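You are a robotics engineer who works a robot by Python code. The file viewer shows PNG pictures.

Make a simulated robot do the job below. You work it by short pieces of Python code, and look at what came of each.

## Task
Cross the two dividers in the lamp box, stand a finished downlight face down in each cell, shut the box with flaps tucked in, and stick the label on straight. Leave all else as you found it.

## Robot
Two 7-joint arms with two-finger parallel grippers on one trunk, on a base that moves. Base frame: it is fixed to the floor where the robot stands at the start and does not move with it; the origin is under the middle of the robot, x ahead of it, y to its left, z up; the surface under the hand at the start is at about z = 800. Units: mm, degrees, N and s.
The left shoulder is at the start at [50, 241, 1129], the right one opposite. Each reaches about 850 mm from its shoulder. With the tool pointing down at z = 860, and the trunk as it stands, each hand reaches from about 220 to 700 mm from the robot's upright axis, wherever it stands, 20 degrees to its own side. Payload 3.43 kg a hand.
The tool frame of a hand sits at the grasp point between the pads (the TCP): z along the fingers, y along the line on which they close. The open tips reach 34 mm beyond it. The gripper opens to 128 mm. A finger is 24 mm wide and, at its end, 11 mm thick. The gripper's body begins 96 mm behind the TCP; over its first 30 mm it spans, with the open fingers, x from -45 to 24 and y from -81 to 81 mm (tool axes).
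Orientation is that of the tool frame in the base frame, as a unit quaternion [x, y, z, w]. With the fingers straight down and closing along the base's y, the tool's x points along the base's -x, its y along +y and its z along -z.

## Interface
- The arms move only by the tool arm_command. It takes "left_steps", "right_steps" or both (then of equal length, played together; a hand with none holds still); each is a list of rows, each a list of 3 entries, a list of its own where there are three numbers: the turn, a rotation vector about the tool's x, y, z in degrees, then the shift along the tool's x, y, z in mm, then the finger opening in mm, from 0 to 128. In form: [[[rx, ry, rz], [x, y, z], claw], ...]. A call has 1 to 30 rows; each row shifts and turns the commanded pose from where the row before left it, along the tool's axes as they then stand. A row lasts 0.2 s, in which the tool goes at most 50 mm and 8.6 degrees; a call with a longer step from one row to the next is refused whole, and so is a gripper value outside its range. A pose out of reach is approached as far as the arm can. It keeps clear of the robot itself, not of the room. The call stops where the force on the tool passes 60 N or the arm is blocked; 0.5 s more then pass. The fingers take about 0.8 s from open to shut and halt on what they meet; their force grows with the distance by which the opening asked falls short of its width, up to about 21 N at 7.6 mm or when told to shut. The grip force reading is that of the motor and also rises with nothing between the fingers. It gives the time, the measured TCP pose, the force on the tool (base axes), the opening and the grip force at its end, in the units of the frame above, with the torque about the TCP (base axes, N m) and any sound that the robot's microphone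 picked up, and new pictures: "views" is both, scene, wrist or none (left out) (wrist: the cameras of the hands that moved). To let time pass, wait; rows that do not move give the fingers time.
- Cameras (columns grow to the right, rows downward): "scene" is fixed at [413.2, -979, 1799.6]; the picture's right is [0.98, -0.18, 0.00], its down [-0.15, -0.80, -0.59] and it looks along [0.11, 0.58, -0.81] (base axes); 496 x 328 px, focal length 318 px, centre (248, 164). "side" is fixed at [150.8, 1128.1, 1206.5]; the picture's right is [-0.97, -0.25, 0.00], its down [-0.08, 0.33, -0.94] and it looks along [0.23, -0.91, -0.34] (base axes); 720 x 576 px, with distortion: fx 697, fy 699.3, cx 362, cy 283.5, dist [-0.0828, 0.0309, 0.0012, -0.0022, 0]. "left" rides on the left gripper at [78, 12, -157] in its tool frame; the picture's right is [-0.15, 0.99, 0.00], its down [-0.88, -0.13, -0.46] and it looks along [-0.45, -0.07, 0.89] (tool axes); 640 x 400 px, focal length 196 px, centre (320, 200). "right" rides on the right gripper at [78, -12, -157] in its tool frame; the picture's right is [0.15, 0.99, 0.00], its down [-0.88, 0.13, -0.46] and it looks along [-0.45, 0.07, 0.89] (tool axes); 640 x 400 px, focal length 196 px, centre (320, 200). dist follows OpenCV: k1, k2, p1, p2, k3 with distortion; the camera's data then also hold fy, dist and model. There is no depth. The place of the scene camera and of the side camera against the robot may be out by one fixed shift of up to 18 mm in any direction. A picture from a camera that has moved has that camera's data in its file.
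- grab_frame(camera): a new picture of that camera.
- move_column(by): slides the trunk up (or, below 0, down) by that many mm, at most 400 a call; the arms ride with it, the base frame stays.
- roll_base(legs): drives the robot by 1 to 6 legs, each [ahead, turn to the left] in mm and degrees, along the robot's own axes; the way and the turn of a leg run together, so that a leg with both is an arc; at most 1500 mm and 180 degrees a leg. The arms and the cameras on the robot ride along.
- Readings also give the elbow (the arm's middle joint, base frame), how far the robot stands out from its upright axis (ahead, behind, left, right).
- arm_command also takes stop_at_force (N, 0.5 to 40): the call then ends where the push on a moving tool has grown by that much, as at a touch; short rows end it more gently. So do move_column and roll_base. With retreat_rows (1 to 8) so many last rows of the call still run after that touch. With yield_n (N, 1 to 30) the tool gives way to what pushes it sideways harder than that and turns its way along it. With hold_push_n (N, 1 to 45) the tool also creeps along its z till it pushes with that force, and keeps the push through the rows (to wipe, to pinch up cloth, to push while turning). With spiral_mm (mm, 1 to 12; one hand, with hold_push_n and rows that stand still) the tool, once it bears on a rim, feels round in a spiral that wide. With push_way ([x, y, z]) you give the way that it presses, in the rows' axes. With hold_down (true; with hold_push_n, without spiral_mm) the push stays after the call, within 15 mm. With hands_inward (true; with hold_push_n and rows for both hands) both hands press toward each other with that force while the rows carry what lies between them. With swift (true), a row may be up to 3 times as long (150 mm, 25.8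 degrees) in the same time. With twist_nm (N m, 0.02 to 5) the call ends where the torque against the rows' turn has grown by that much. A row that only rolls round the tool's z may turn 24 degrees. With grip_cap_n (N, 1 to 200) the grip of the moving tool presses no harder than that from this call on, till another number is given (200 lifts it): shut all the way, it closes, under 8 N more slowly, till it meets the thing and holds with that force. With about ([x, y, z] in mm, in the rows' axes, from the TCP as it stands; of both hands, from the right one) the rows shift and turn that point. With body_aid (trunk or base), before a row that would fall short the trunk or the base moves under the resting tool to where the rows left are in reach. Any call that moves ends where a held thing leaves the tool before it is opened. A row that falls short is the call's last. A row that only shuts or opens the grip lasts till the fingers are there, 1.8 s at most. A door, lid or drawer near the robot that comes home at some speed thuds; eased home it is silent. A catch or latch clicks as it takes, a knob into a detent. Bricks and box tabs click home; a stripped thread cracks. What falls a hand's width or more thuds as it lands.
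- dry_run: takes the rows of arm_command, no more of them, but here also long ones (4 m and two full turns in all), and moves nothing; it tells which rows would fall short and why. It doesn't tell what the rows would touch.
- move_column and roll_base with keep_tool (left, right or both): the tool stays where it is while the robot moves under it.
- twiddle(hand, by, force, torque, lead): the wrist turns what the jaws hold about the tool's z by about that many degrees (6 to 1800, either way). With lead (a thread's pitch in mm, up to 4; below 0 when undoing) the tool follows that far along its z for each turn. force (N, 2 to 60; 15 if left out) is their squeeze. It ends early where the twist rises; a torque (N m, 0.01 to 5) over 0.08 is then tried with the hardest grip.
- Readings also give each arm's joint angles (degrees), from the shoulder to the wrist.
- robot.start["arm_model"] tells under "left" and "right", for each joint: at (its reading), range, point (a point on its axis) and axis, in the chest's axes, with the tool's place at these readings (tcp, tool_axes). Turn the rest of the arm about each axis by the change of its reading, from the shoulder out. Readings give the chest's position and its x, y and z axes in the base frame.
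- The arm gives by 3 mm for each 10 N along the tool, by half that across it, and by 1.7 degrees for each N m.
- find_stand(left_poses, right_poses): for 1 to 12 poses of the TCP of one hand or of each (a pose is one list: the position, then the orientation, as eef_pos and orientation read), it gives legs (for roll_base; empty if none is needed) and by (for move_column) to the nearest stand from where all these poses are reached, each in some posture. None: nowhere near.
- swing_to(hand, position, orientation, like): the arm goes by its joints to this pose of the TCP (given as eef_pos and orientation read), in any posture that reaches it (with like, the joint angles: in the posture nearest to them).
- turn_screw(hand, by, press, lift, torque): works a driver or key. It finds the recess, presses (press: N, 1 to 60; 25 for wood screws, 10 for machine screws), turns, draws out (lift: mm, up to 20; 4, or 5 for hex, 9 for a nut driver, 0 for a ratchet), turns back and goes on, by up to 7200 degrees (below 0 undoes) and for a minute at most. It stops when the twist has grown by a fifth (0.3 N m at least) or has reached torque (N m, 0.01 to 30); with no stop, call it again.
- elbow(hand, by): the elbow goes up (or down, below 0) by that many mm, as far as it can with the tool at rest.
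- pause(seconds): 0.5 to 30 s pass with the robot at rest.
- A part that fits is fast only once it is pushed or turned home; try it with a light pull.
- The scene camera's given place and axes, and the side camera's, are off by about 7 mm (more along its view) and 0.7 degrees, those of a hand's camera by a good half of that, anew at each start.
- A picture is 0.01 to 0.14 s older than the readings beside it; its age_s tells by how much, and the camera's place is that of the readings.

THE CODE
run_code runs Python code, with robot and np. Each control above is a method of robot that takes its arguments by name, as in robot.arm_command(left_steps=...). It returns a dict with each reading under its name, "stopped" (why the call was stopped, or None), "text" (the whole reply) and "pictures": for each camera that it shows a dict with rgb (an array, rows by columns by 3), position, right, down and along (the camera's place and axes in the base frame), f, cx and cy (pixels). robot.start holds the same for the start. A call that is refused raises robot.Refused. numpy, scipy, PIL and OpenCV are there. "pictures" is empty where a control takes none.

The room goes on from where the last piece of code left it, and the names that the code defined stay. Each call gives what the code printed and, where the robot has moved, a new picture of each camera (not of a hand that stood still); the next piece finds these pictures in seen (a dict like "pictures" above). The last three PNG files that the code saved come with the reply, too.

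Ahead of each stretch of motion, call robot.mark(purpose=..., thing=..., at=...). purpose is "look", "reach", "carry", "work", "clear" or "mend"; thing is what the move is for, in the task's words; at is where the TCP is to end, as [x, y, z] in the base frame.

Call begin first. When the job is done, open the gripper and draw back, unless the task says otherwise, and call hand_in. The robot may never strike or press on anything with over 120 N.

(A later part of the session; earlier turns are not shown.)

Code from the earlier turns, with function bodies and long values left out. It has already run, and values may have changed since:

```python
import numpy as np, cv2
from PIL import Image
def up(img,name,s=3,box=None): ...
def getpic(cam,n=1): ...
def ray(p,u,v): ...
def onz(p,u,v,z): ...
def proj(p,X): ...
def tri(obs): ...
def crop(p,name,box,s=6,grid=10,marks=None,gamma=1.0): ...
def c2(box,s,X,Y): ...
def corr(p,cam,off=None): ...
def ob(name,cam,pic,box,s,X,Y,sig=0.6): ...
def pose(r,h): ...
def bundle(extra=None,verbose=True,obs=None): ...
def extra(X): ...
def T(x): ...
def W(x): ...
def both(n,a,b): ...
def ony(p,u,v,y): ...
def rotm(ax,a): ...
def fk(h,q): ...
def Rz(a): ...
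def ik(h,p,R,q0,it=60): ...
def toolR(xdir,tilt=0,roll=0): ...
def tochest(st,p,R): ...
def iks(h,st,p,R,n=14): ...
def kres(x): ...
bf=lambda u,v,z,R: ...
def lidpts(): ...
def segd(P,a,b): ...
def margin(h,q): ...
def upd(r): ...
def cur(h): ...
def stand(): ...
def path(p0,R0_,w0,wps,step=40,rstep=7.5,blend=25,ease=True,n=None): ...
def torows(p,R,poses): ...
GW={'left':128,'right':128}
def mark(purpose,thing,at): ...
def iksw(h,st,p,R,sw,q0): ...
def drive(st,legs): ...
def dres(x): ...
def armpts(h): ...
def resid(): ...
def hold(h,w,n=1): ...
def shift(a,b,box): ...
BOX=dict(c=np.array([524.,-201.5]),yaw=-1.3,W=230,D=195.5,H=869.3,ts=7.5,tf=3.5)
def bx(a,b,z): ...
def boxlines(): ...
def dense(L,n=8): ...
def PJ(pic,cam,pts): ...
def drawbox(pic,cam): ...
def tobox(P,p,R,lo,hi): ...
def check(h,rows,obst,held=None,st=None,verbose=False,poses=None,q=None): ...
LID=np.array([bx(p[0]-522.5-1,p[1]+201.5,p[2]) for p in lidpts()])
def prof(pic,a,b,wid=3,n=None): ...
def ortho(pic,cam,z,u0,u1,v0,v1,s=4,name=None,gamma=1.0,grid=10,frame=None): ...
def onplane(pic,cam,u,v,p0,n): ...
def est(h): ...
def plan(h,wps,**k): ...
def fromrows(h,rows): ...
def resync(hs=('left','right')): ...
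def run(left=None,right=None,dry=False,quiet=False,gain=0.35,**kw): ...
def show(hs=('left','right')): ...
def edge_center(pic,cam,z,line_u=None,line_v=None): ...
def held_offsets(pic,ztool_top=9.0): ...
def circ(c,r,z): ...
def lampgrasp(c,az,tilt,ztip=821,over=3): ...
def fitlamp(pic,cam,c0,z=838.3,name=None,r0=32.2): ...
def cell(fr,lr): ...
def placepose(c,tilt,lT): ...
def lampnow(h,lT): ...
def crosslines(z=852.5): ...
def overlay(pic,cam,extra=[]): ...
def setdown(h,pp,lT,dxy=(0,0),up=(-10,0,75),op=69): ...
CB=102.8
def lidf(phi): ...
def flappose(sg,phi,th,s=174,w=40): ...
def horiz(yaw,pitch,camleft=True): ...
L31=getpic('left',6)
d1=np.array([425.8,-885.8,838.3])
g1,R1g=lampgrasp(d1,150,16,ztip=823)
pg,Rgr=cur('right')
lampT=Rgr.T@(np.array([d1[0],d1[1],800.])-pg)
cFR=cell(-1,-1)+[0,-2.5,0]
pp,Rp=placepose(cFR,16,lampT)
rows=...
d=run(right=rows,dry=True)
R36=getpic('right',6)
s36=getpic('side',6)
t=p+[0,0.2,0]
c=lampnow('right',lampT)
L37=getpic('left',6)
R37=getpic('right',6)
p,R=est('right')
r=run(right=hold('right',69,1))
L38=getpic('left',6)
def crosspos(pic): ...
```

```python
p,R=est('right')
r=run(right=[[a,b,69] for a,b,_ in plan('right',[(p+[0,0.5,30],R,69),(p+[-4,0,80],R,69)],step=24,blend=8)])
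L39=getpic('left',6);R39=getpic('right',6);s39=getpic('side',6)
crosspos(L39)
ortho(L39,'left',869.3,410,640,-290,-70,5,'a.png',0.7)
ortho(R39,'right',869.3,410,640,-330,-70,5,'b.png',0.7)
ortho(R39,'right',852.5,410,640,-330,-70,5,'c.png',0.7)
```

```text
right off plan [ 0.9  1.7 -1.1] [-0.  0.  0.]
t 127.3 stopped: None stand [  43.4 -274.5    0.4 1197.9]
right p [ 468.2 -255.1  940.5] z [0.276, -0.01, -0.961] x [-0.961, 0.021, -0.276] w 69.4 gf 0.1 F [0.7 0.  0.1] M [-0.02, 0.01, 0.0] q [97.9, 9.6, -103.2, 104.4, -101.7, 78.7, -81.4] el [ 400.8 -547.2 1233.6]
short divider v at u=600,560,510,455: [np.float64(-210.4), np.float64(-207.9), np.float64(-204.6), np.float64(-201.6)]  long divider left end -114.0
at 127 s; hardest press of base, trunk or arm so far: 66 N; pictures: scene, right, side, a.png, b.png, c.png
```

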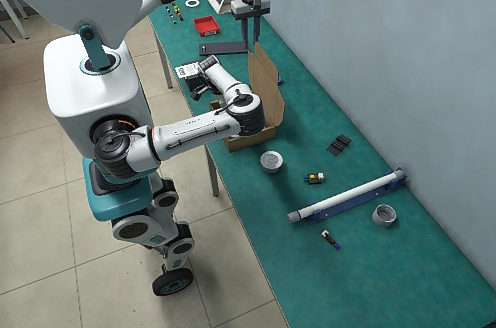

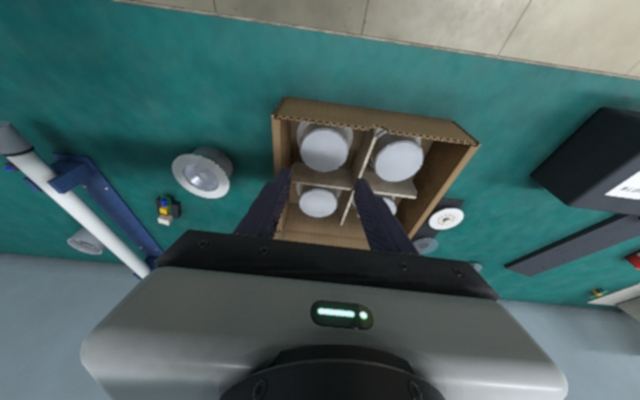

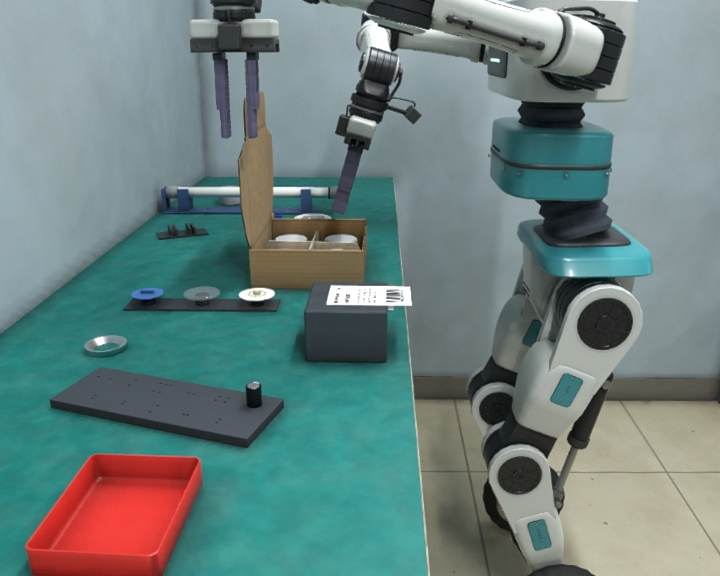

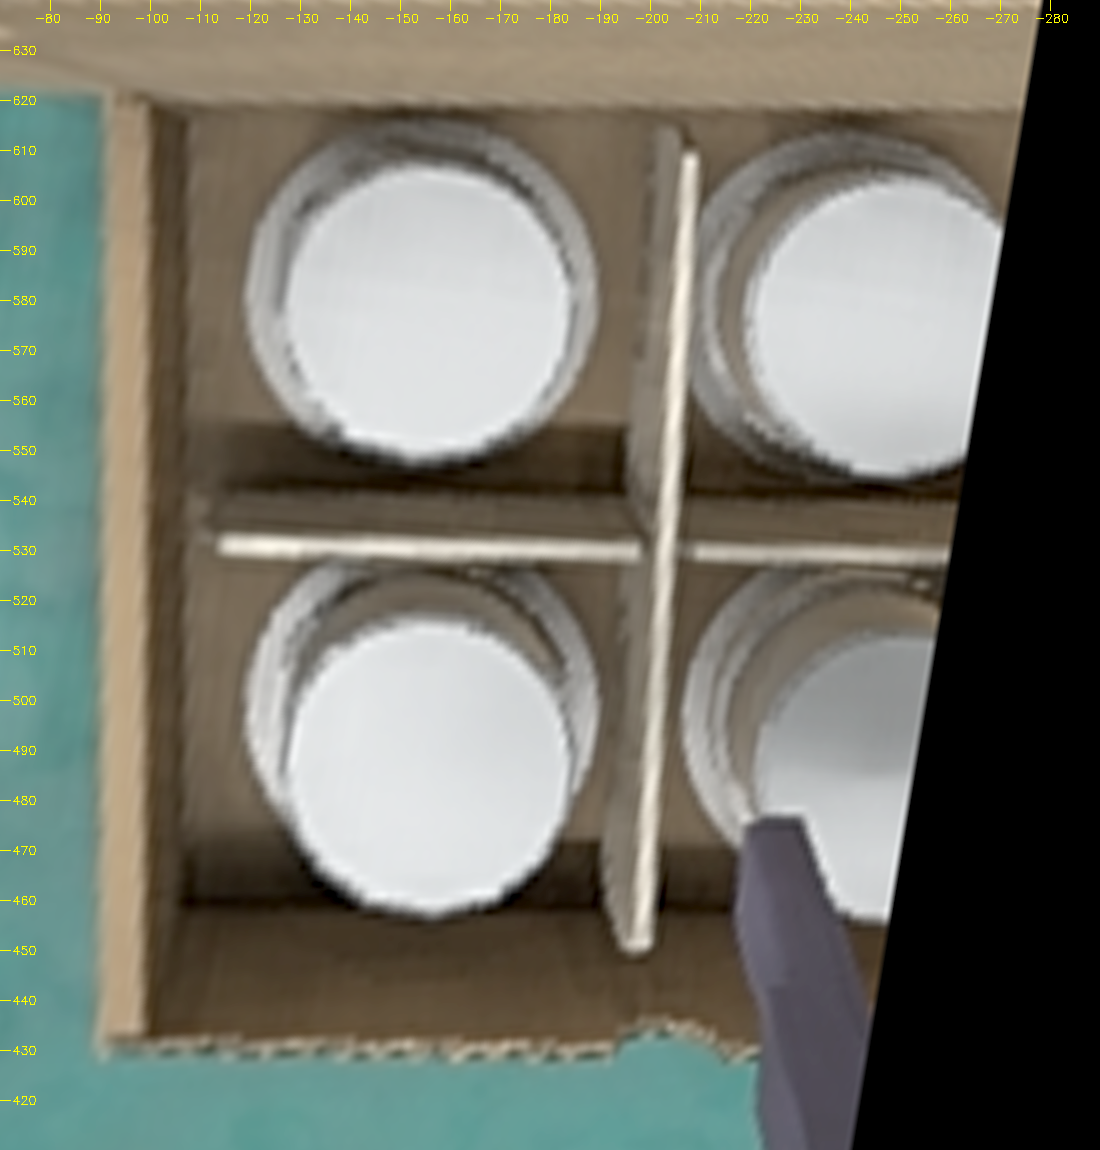

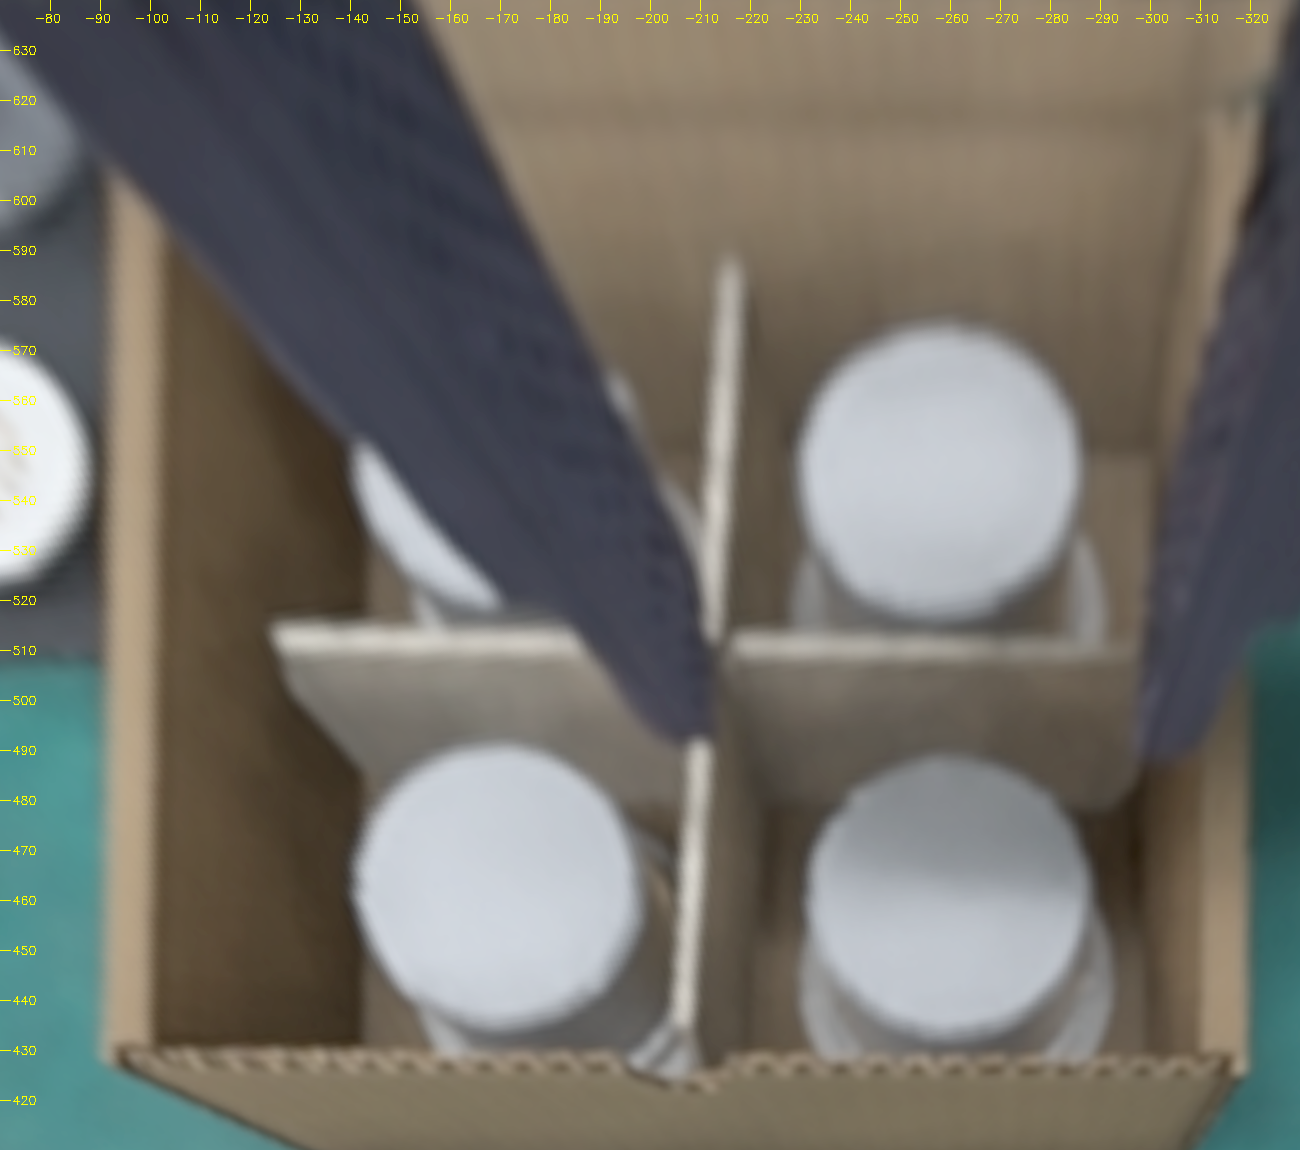

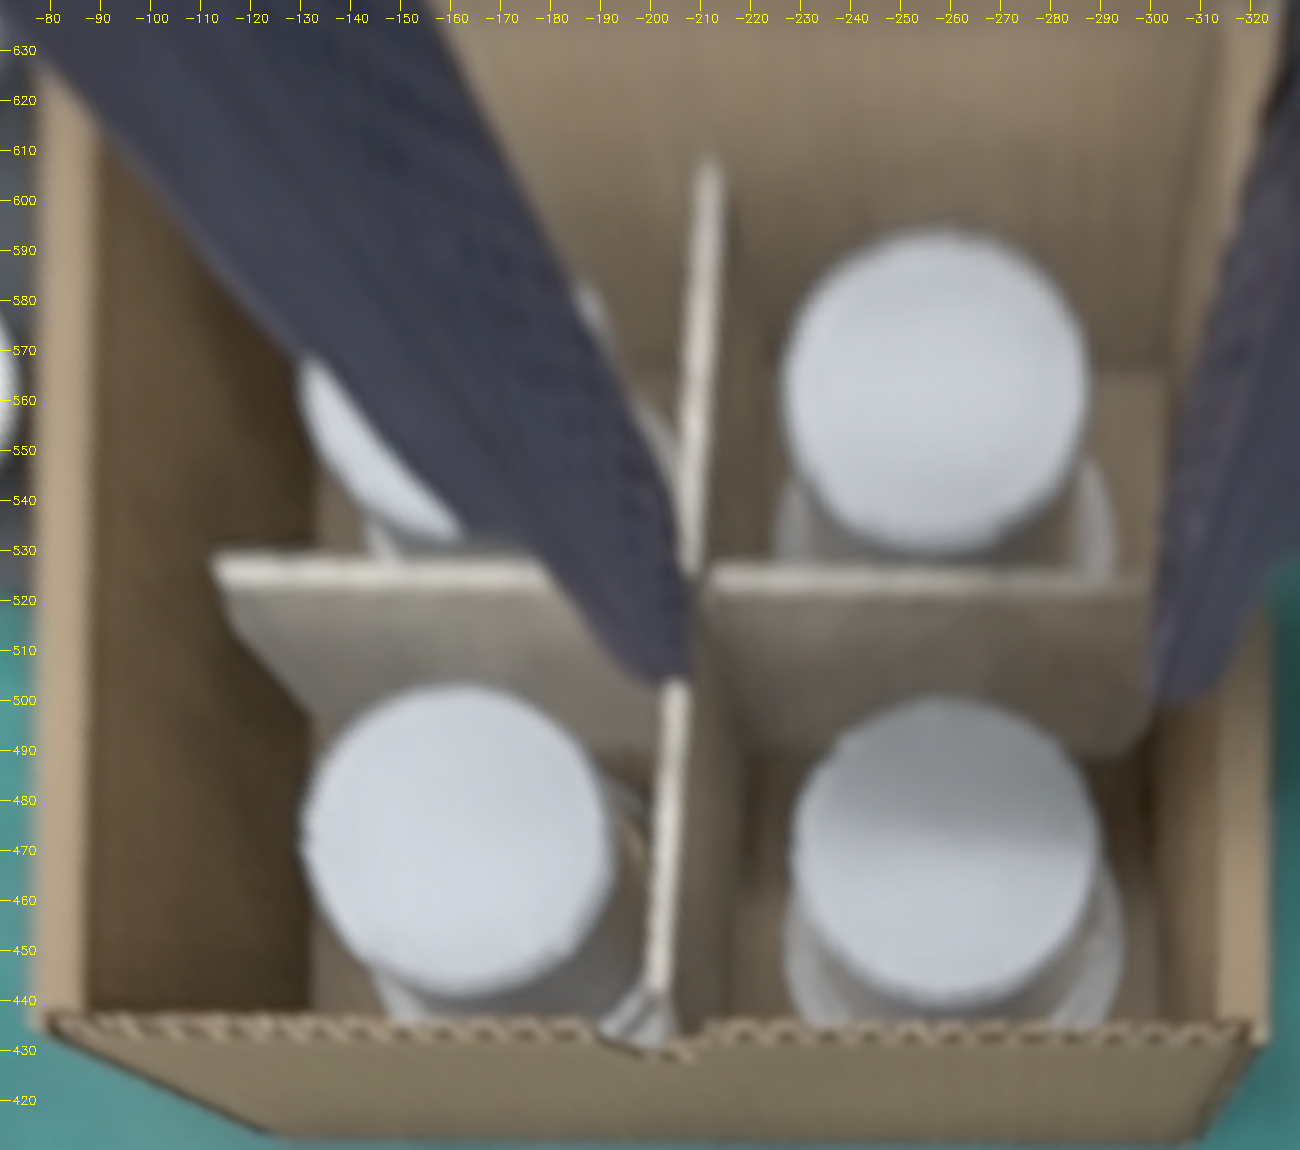

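```python
BOX.update(c=np.array([524.3,-204.6]),yaw=-0.45)
LID=np.array([bx(p[0]-522.5-1,p[1]+201.5,p[2]) for p in lidpts()])
pfR,RfR=flappose(-1,90,0)
rows=plan('right',[([485,-310,1030],toolR(150,8),45),([540,-355,1100],toolR(112,2),34),(pfR+[0,0,56],RfR,30)],step=40)
check('right',rows,LID);d=run(right=rows,dry=True)
assert 'every row' in d['text']
mark('reach','side flaps of the box',pfR)
r=run(right=rows)
L40=getpic('left',6);R40=getpic('right',6);s40=getpic('side',6);c40=getpic('scene',6)
def lidlines(phi=90,tl=0,tr=0,tf=0):
    H,es,ew,eb=lidf(phi);out=[[H-CB*eb,H+CB*eb,H+CB*eb+LL*es,H-CB*eb+LL*es,H-CB*eb]]
    for sg,t in((1,tl),(-1,tr)):
        t=np.radians(t);f=sg*np.cos(t)*eb+np.sin(t)*ew
        out.append([H+sg*CB*eb+s*es+w*f for s,w in[(3,0),(3,8),(10,17),(22,30),(37,40),(57,50),(84,60),(162,60),(183,0)]])
    t=np.radians(tf);f=np.cos(t)*es+np.sin(t)*ew
    out.append([H+LL*es+b*eb+w*f for b,w in[(-98,0),(-98,50),(-88,61),(88,61),(98,50),(98,0)]])
    return [dense(o,4) for o in out]
LL=189.5
def ovl(pic,cam,*a,**k): return [PJ(pic,cam,L) for L in lidlines(*a,**k)]+drawbox(pic,cam)[:2]
crop(L40,'a.png',(240,0,450,220),5,20,marks=ovl(L40,'left'))
crop(R40,'b.png',(190,0,400,220),5,20,marks=ovl(R40,'right'))
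a=crop(s40,None,(205,40,385,295),4,20,marks=ovl(s40,'side'));b=crop(c40,None,(195,20,297,165),7,20,marks=ovl(c40,'scene'))
Image.fromarray(np.hstack([a[:1015],b[:1015]])).save('c.png')
```

```text
{'upper': (303, 0), 'elbow': (285, 0), 'fore': (165, 2), 'wrist': (105, 12), 'body': (57, 6), 'back': (89, 5), 'cam': (119, 11), 'fing': (18, 11), 'ikerr': (0, 13), 'jm': (17, 13)}
dry 14 every row is in reach
right off plan [ 0.7 -0.5 -0.4] [ 0.3 -0.1 -0.1]
t 130.7 stopped: None stand [  43.4 -274.4    0.4 1197.9]
right p [ 619.8 -348.7 1099.1] z [-0.004, -0.001, -1.0] x [0.007, 1.0, -0.001] w 30.2 gf 0.0 F [-0.2 -0.5 -0.2] M [0.01, 0.01, 0.0] q [106.4, 8.1, -94.0, 50.8, -76.2, 99.1, -46.1] el [ 392.7 -536.5 1281.9]
at 131 s; hardest press of base, trunk or arm so far: 66 N; pictures: scene, right, side, a.png, b.png, c.png
```

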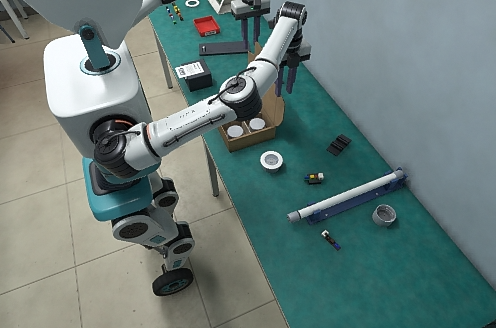

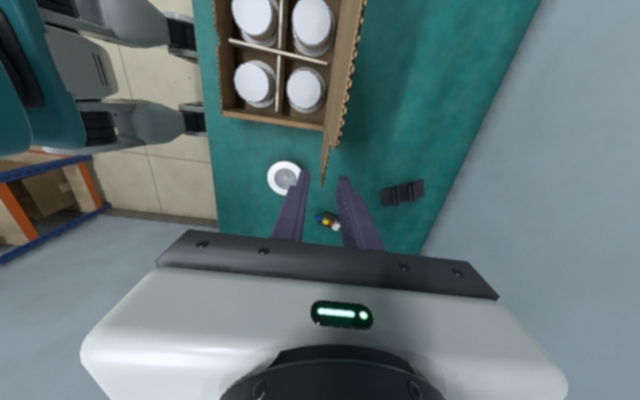

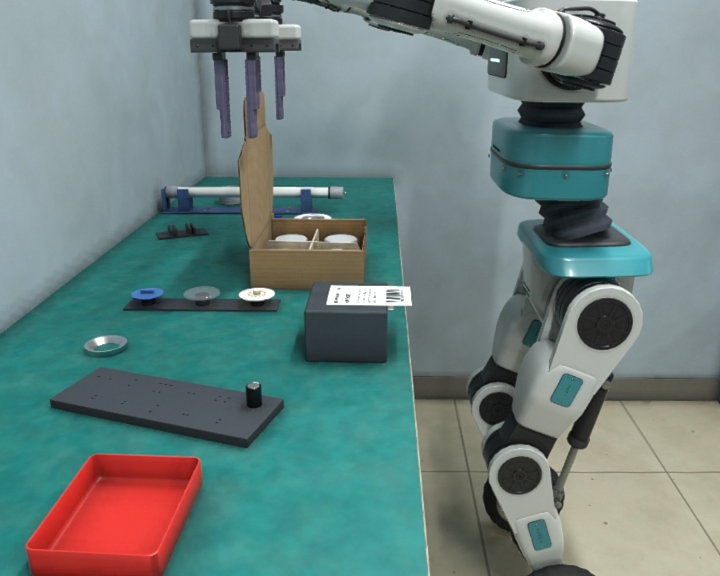

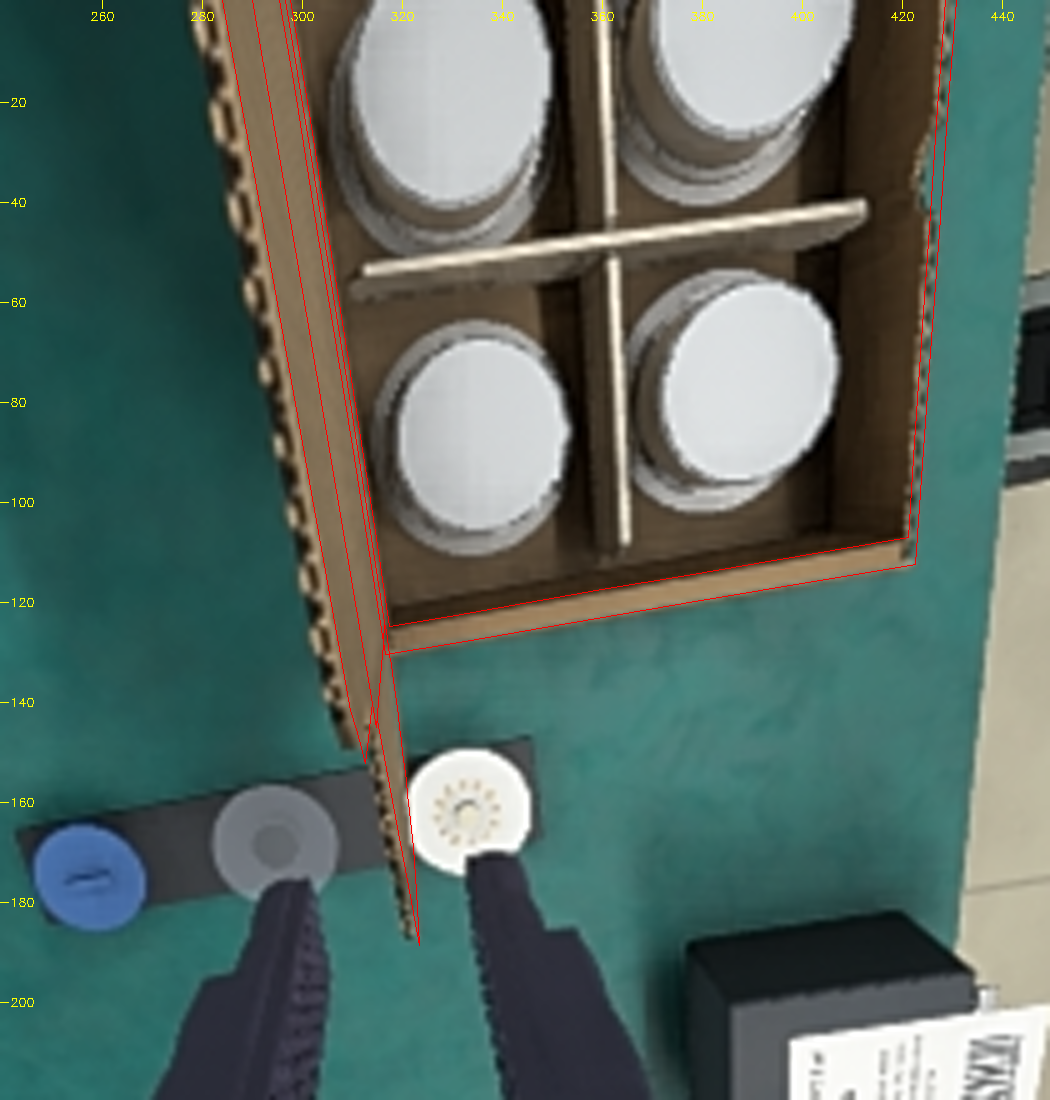

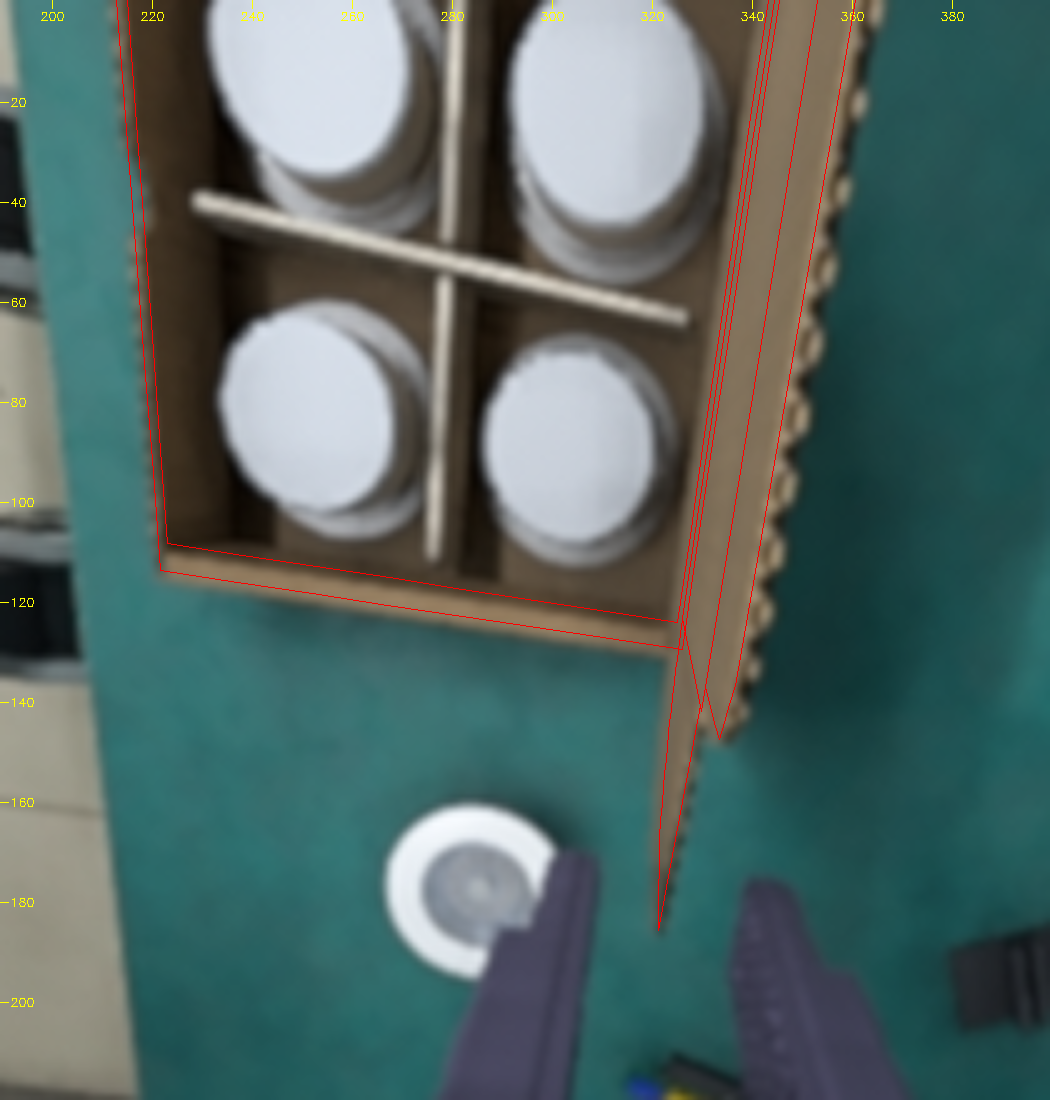

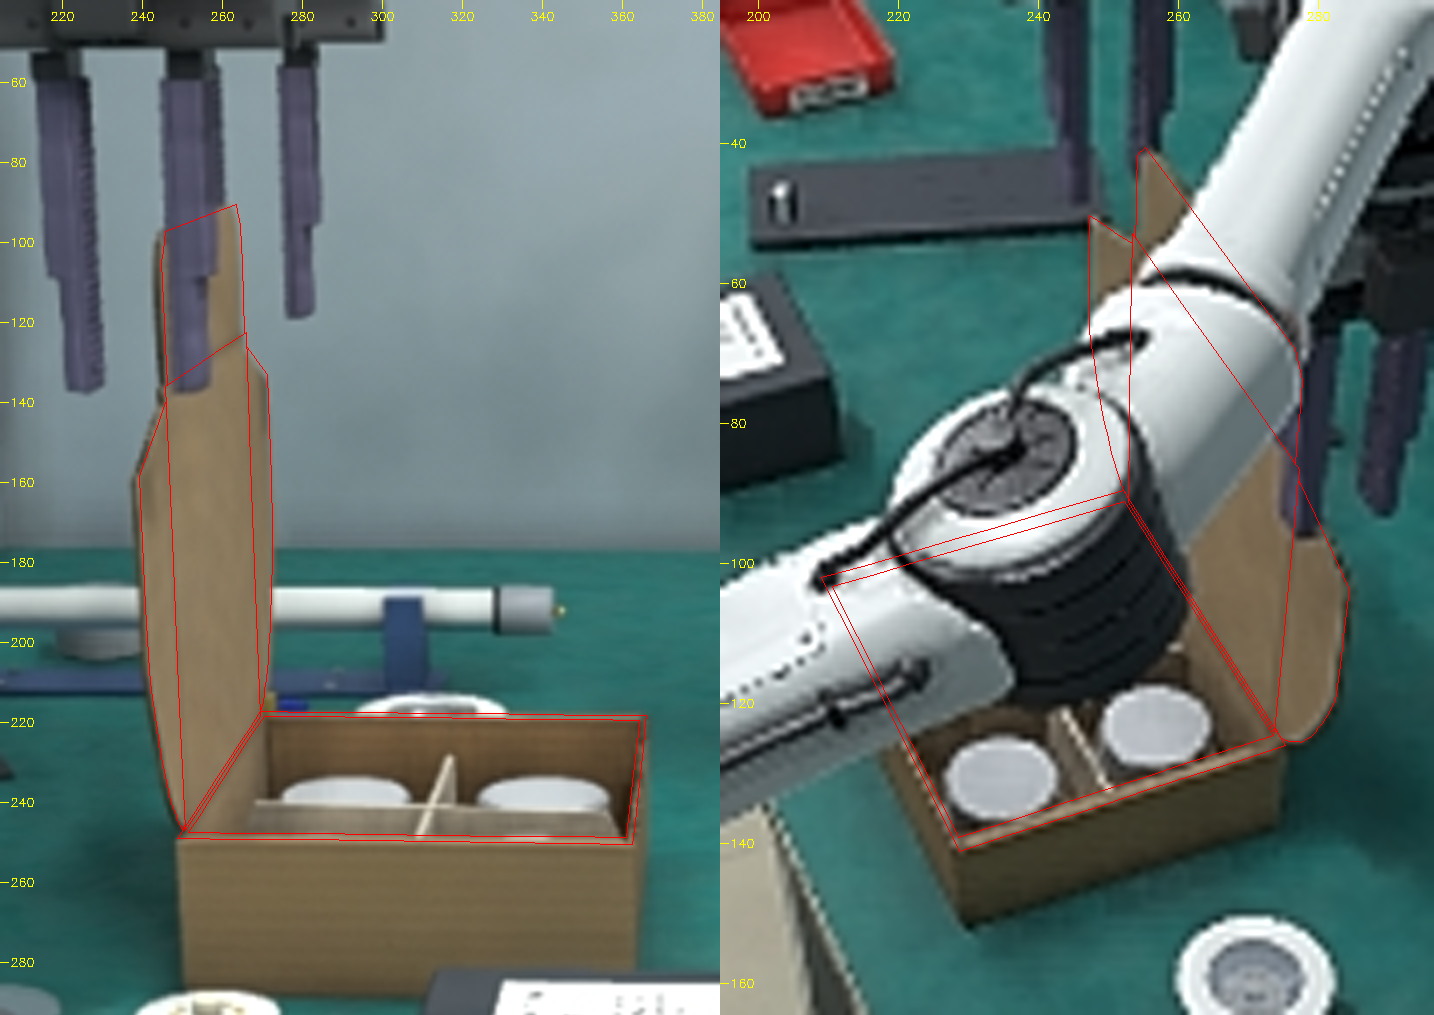

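```python
HA=97.0
pfL,RfL=flappose(1,90,0);pfR,RfR=flappose(-1,90,0)
lrows=plan('left',[(pfL+[0,0,40],RfL,28),(pfL,RfL,22)],step=20,blend=5,n=5);rrows=plan('right',[(pfR+[0,0,40],RfR,28),(pfR,RfR,22)],step=20,blend=5,n=5)
mark('reach','side flaps of the box',pfR)
r=run(left=lrows+hold('left',0,1),right=rrows+hold('right',0,1),grip_cap_n=9)
L41=getpic('left',4);R41=getpic('right',4);s41=getpic('side',4)
a=crop(L41,None,(240,0,450,220),3.5,20,marks=ovl(L41,'left'));b=crop(R41,None,(190,0,400,220),3.5,20,marks=ovl(R41,'right'))
Image.fromarray(np.hstack([a,b])).save('a.png')
def arc(h,sg,keys,n):
    """keys: list of (phi,theta); eased rows along the flap's own motion, corrected for the start offset"""
    K=np.array(keys,float);L=np.concatenate([[0],np.cumsum(np.abs(np.diff(K,axis=0))@[2.0,1.0])]);v=np.ones(n);v[0]=.5;v[-1]=.4
    ss=np.cumsum(v)/v.sum()*L[-1];p,R=est(h);p0,R0_=flappose(sg,*K[0]);dp=p-p0;poses=[]
    for s in ss:
        q,Q=flappose(sg,np.interp(s,L,K[:,0]),np.interp(s,L,K[:,1]));poses.append((q+dp*(1-s/L[-1]),Q,GW[h]))
    return torows(p,R,poses)
lrows=arc('left',1,[(90,0),(90,93)],16);rrows=arc('right',-1,[(90,0),(90,93)],16)
run(left=lrows,right=rrows,dry=True)
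```

```text
left off plan [-0.3  0.2 -0.5] [ 0.  -0.2  0.1]
right off plan [-0.4 -0.9 -1.5] [ 0.2  0.1 -0.1]
t 134.0 stopped: None stand [  41.7 -274.3    0.4 1196. ]
left p [ 622.1  -62.4 1043. ] z [0.0, 0.003, -1.0] x [-0.01, -1.0, -0.003] w 2.6 gf 8.9 F [1.8 0.6 0.3] M [-0.04, 0.09, 0.02] q [98.6, 27.9, -89.4, 64.0, -85.3, 97.6, -54.4] el [ 368.    99.6 1237.1]
right p [ 619.8 -349.1 1042. ] z [-0.004, 0.002, -1.0] x [0.007, 1.0, 0.002] w 2.3 gf 9.3 F [-1.3 -2.6 -0.6] M [0.01, 0.04, 0.05] q [102.5, 10.1, -97.6, 55.6, -76.6, 92.6, -44.3] el [ 396.3 -549.9 1261.4]
dry 16 every row is in reach
at 134 s; hardest press of base, trunk or arm so far: 66 N; pictures: scene, right, left, side, a.png
```

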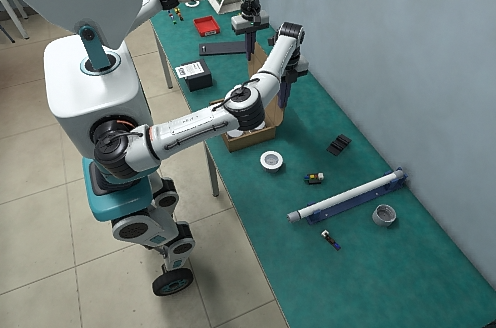

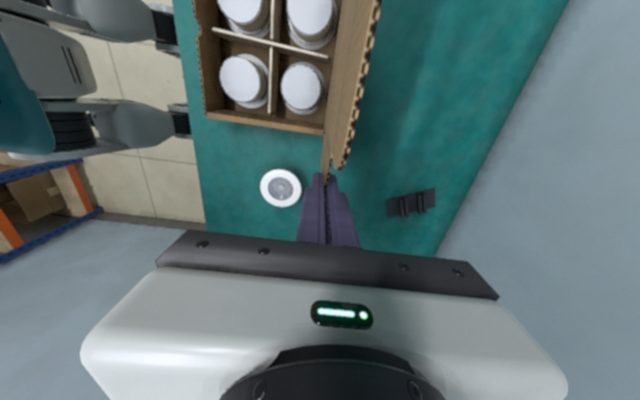

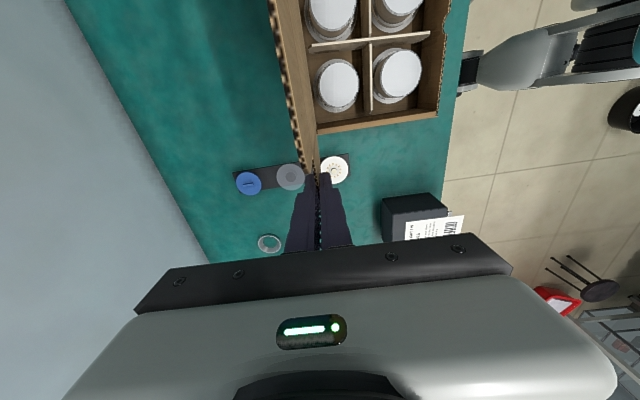

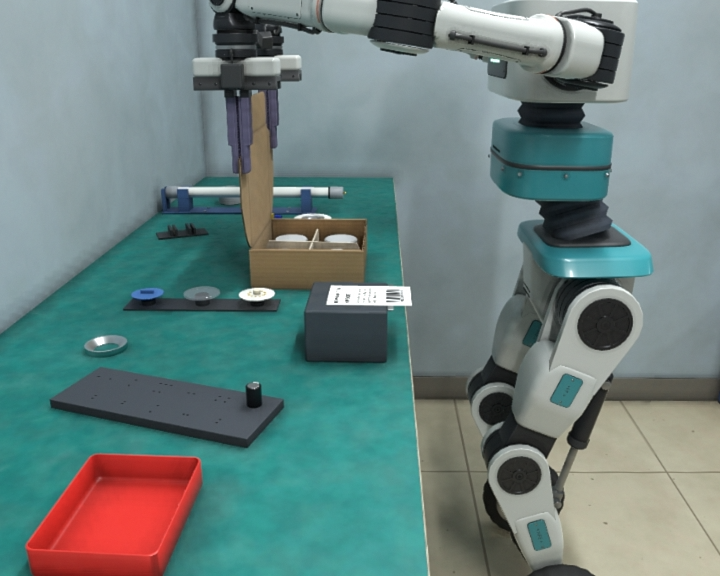

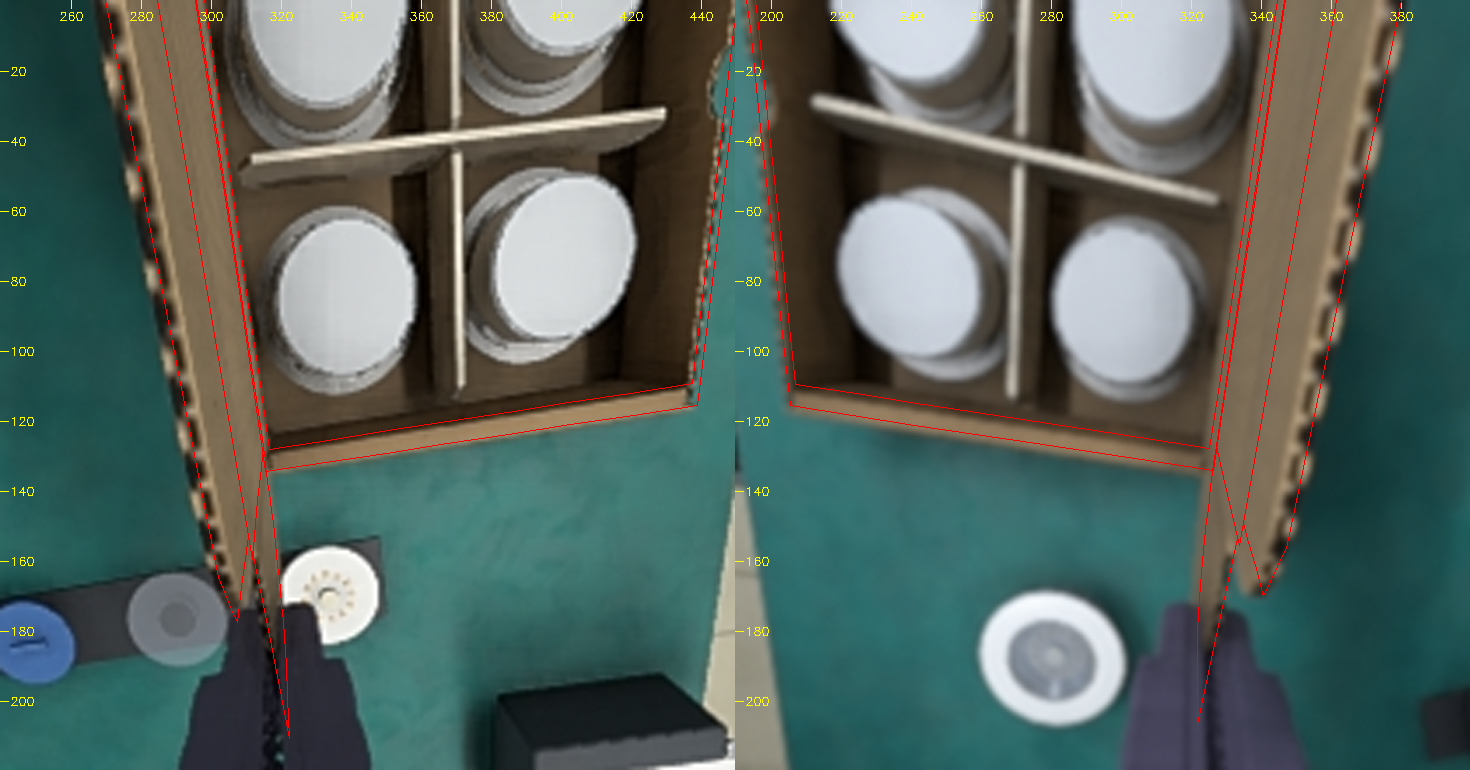

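```python
mark('work','side flaps of the box',flappose(-1,90,93)[0])
r=run(left=lrows,right=rrows,stop_at_force=16)
def look2(name,*a,**k):
    global Lx,Rx,sx,cx
    Lx=getpic('left',4);Rx=getpic('right',4);sx=getpic('side',4);cx=getpic('scene',4)
    A=crop(Lx,None,(60,0,580,260),2.8,40,marks=ovl(Lx,'left',*a,**k));B_=crop(Rx,None,(60,0,580,260),2.8,40,marks=ovl(Rx,'right',*a,**k))
    Image.fromarray(np.vstack([A,B_])).save('a.png')
    A=crop(sx,None,(205,40,405,295),4,20,marks=ovl(sx,'side',*a,**k));B_=crop(cx,None,(185,20,297,165),7,20,marks=ovl(cx,'scene',*a,**k))
    Image.fromarray(np.hstack([A[:1015],B_[:1015]])).save('b.png')
look2('',90,93,93)
```

```text
left off plan [-0.7  0.2  0.9] [0.1 0.2 0.3]
right off plan [-0.7  1.5 -1. ] [ 0.1  0.  -0.1]
t 137.6 stopped: None stand [  42.7 -274.     0.4 1198.1]
left p [ 581.4 -104.1 1044.4] z [0.004, 0.002, -1.0] x [0.999, 0.04, 0.004] w 2.5 gf 8.5 F [2.1 0.6 0.2] M [-0.01, 0.15, -0.12] q [100.1, 29.4, -91.0, 77.3, -82.5, 95.7, 50.2] el [ 365.3  106.6 1245.6]
right p [ 579.8 -304.2 1042.5] z [0.0, 0.002, -1.0] x [0.998, -0.059, 0.0] w 2.6 gf 9.5 F [-2.5  0.3 -0.2] M [-0.06, 0.02, 0.1] q [106.1, 8.7, -101.7, 65.5, -71.6, 88.4, 58.7] el [ 394.2 -538.4 1281.9]
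at 138 s; hardest press of base, trunk or arm so far: 66 N; pictures: scene, right, left, side, a.png, b.png
```

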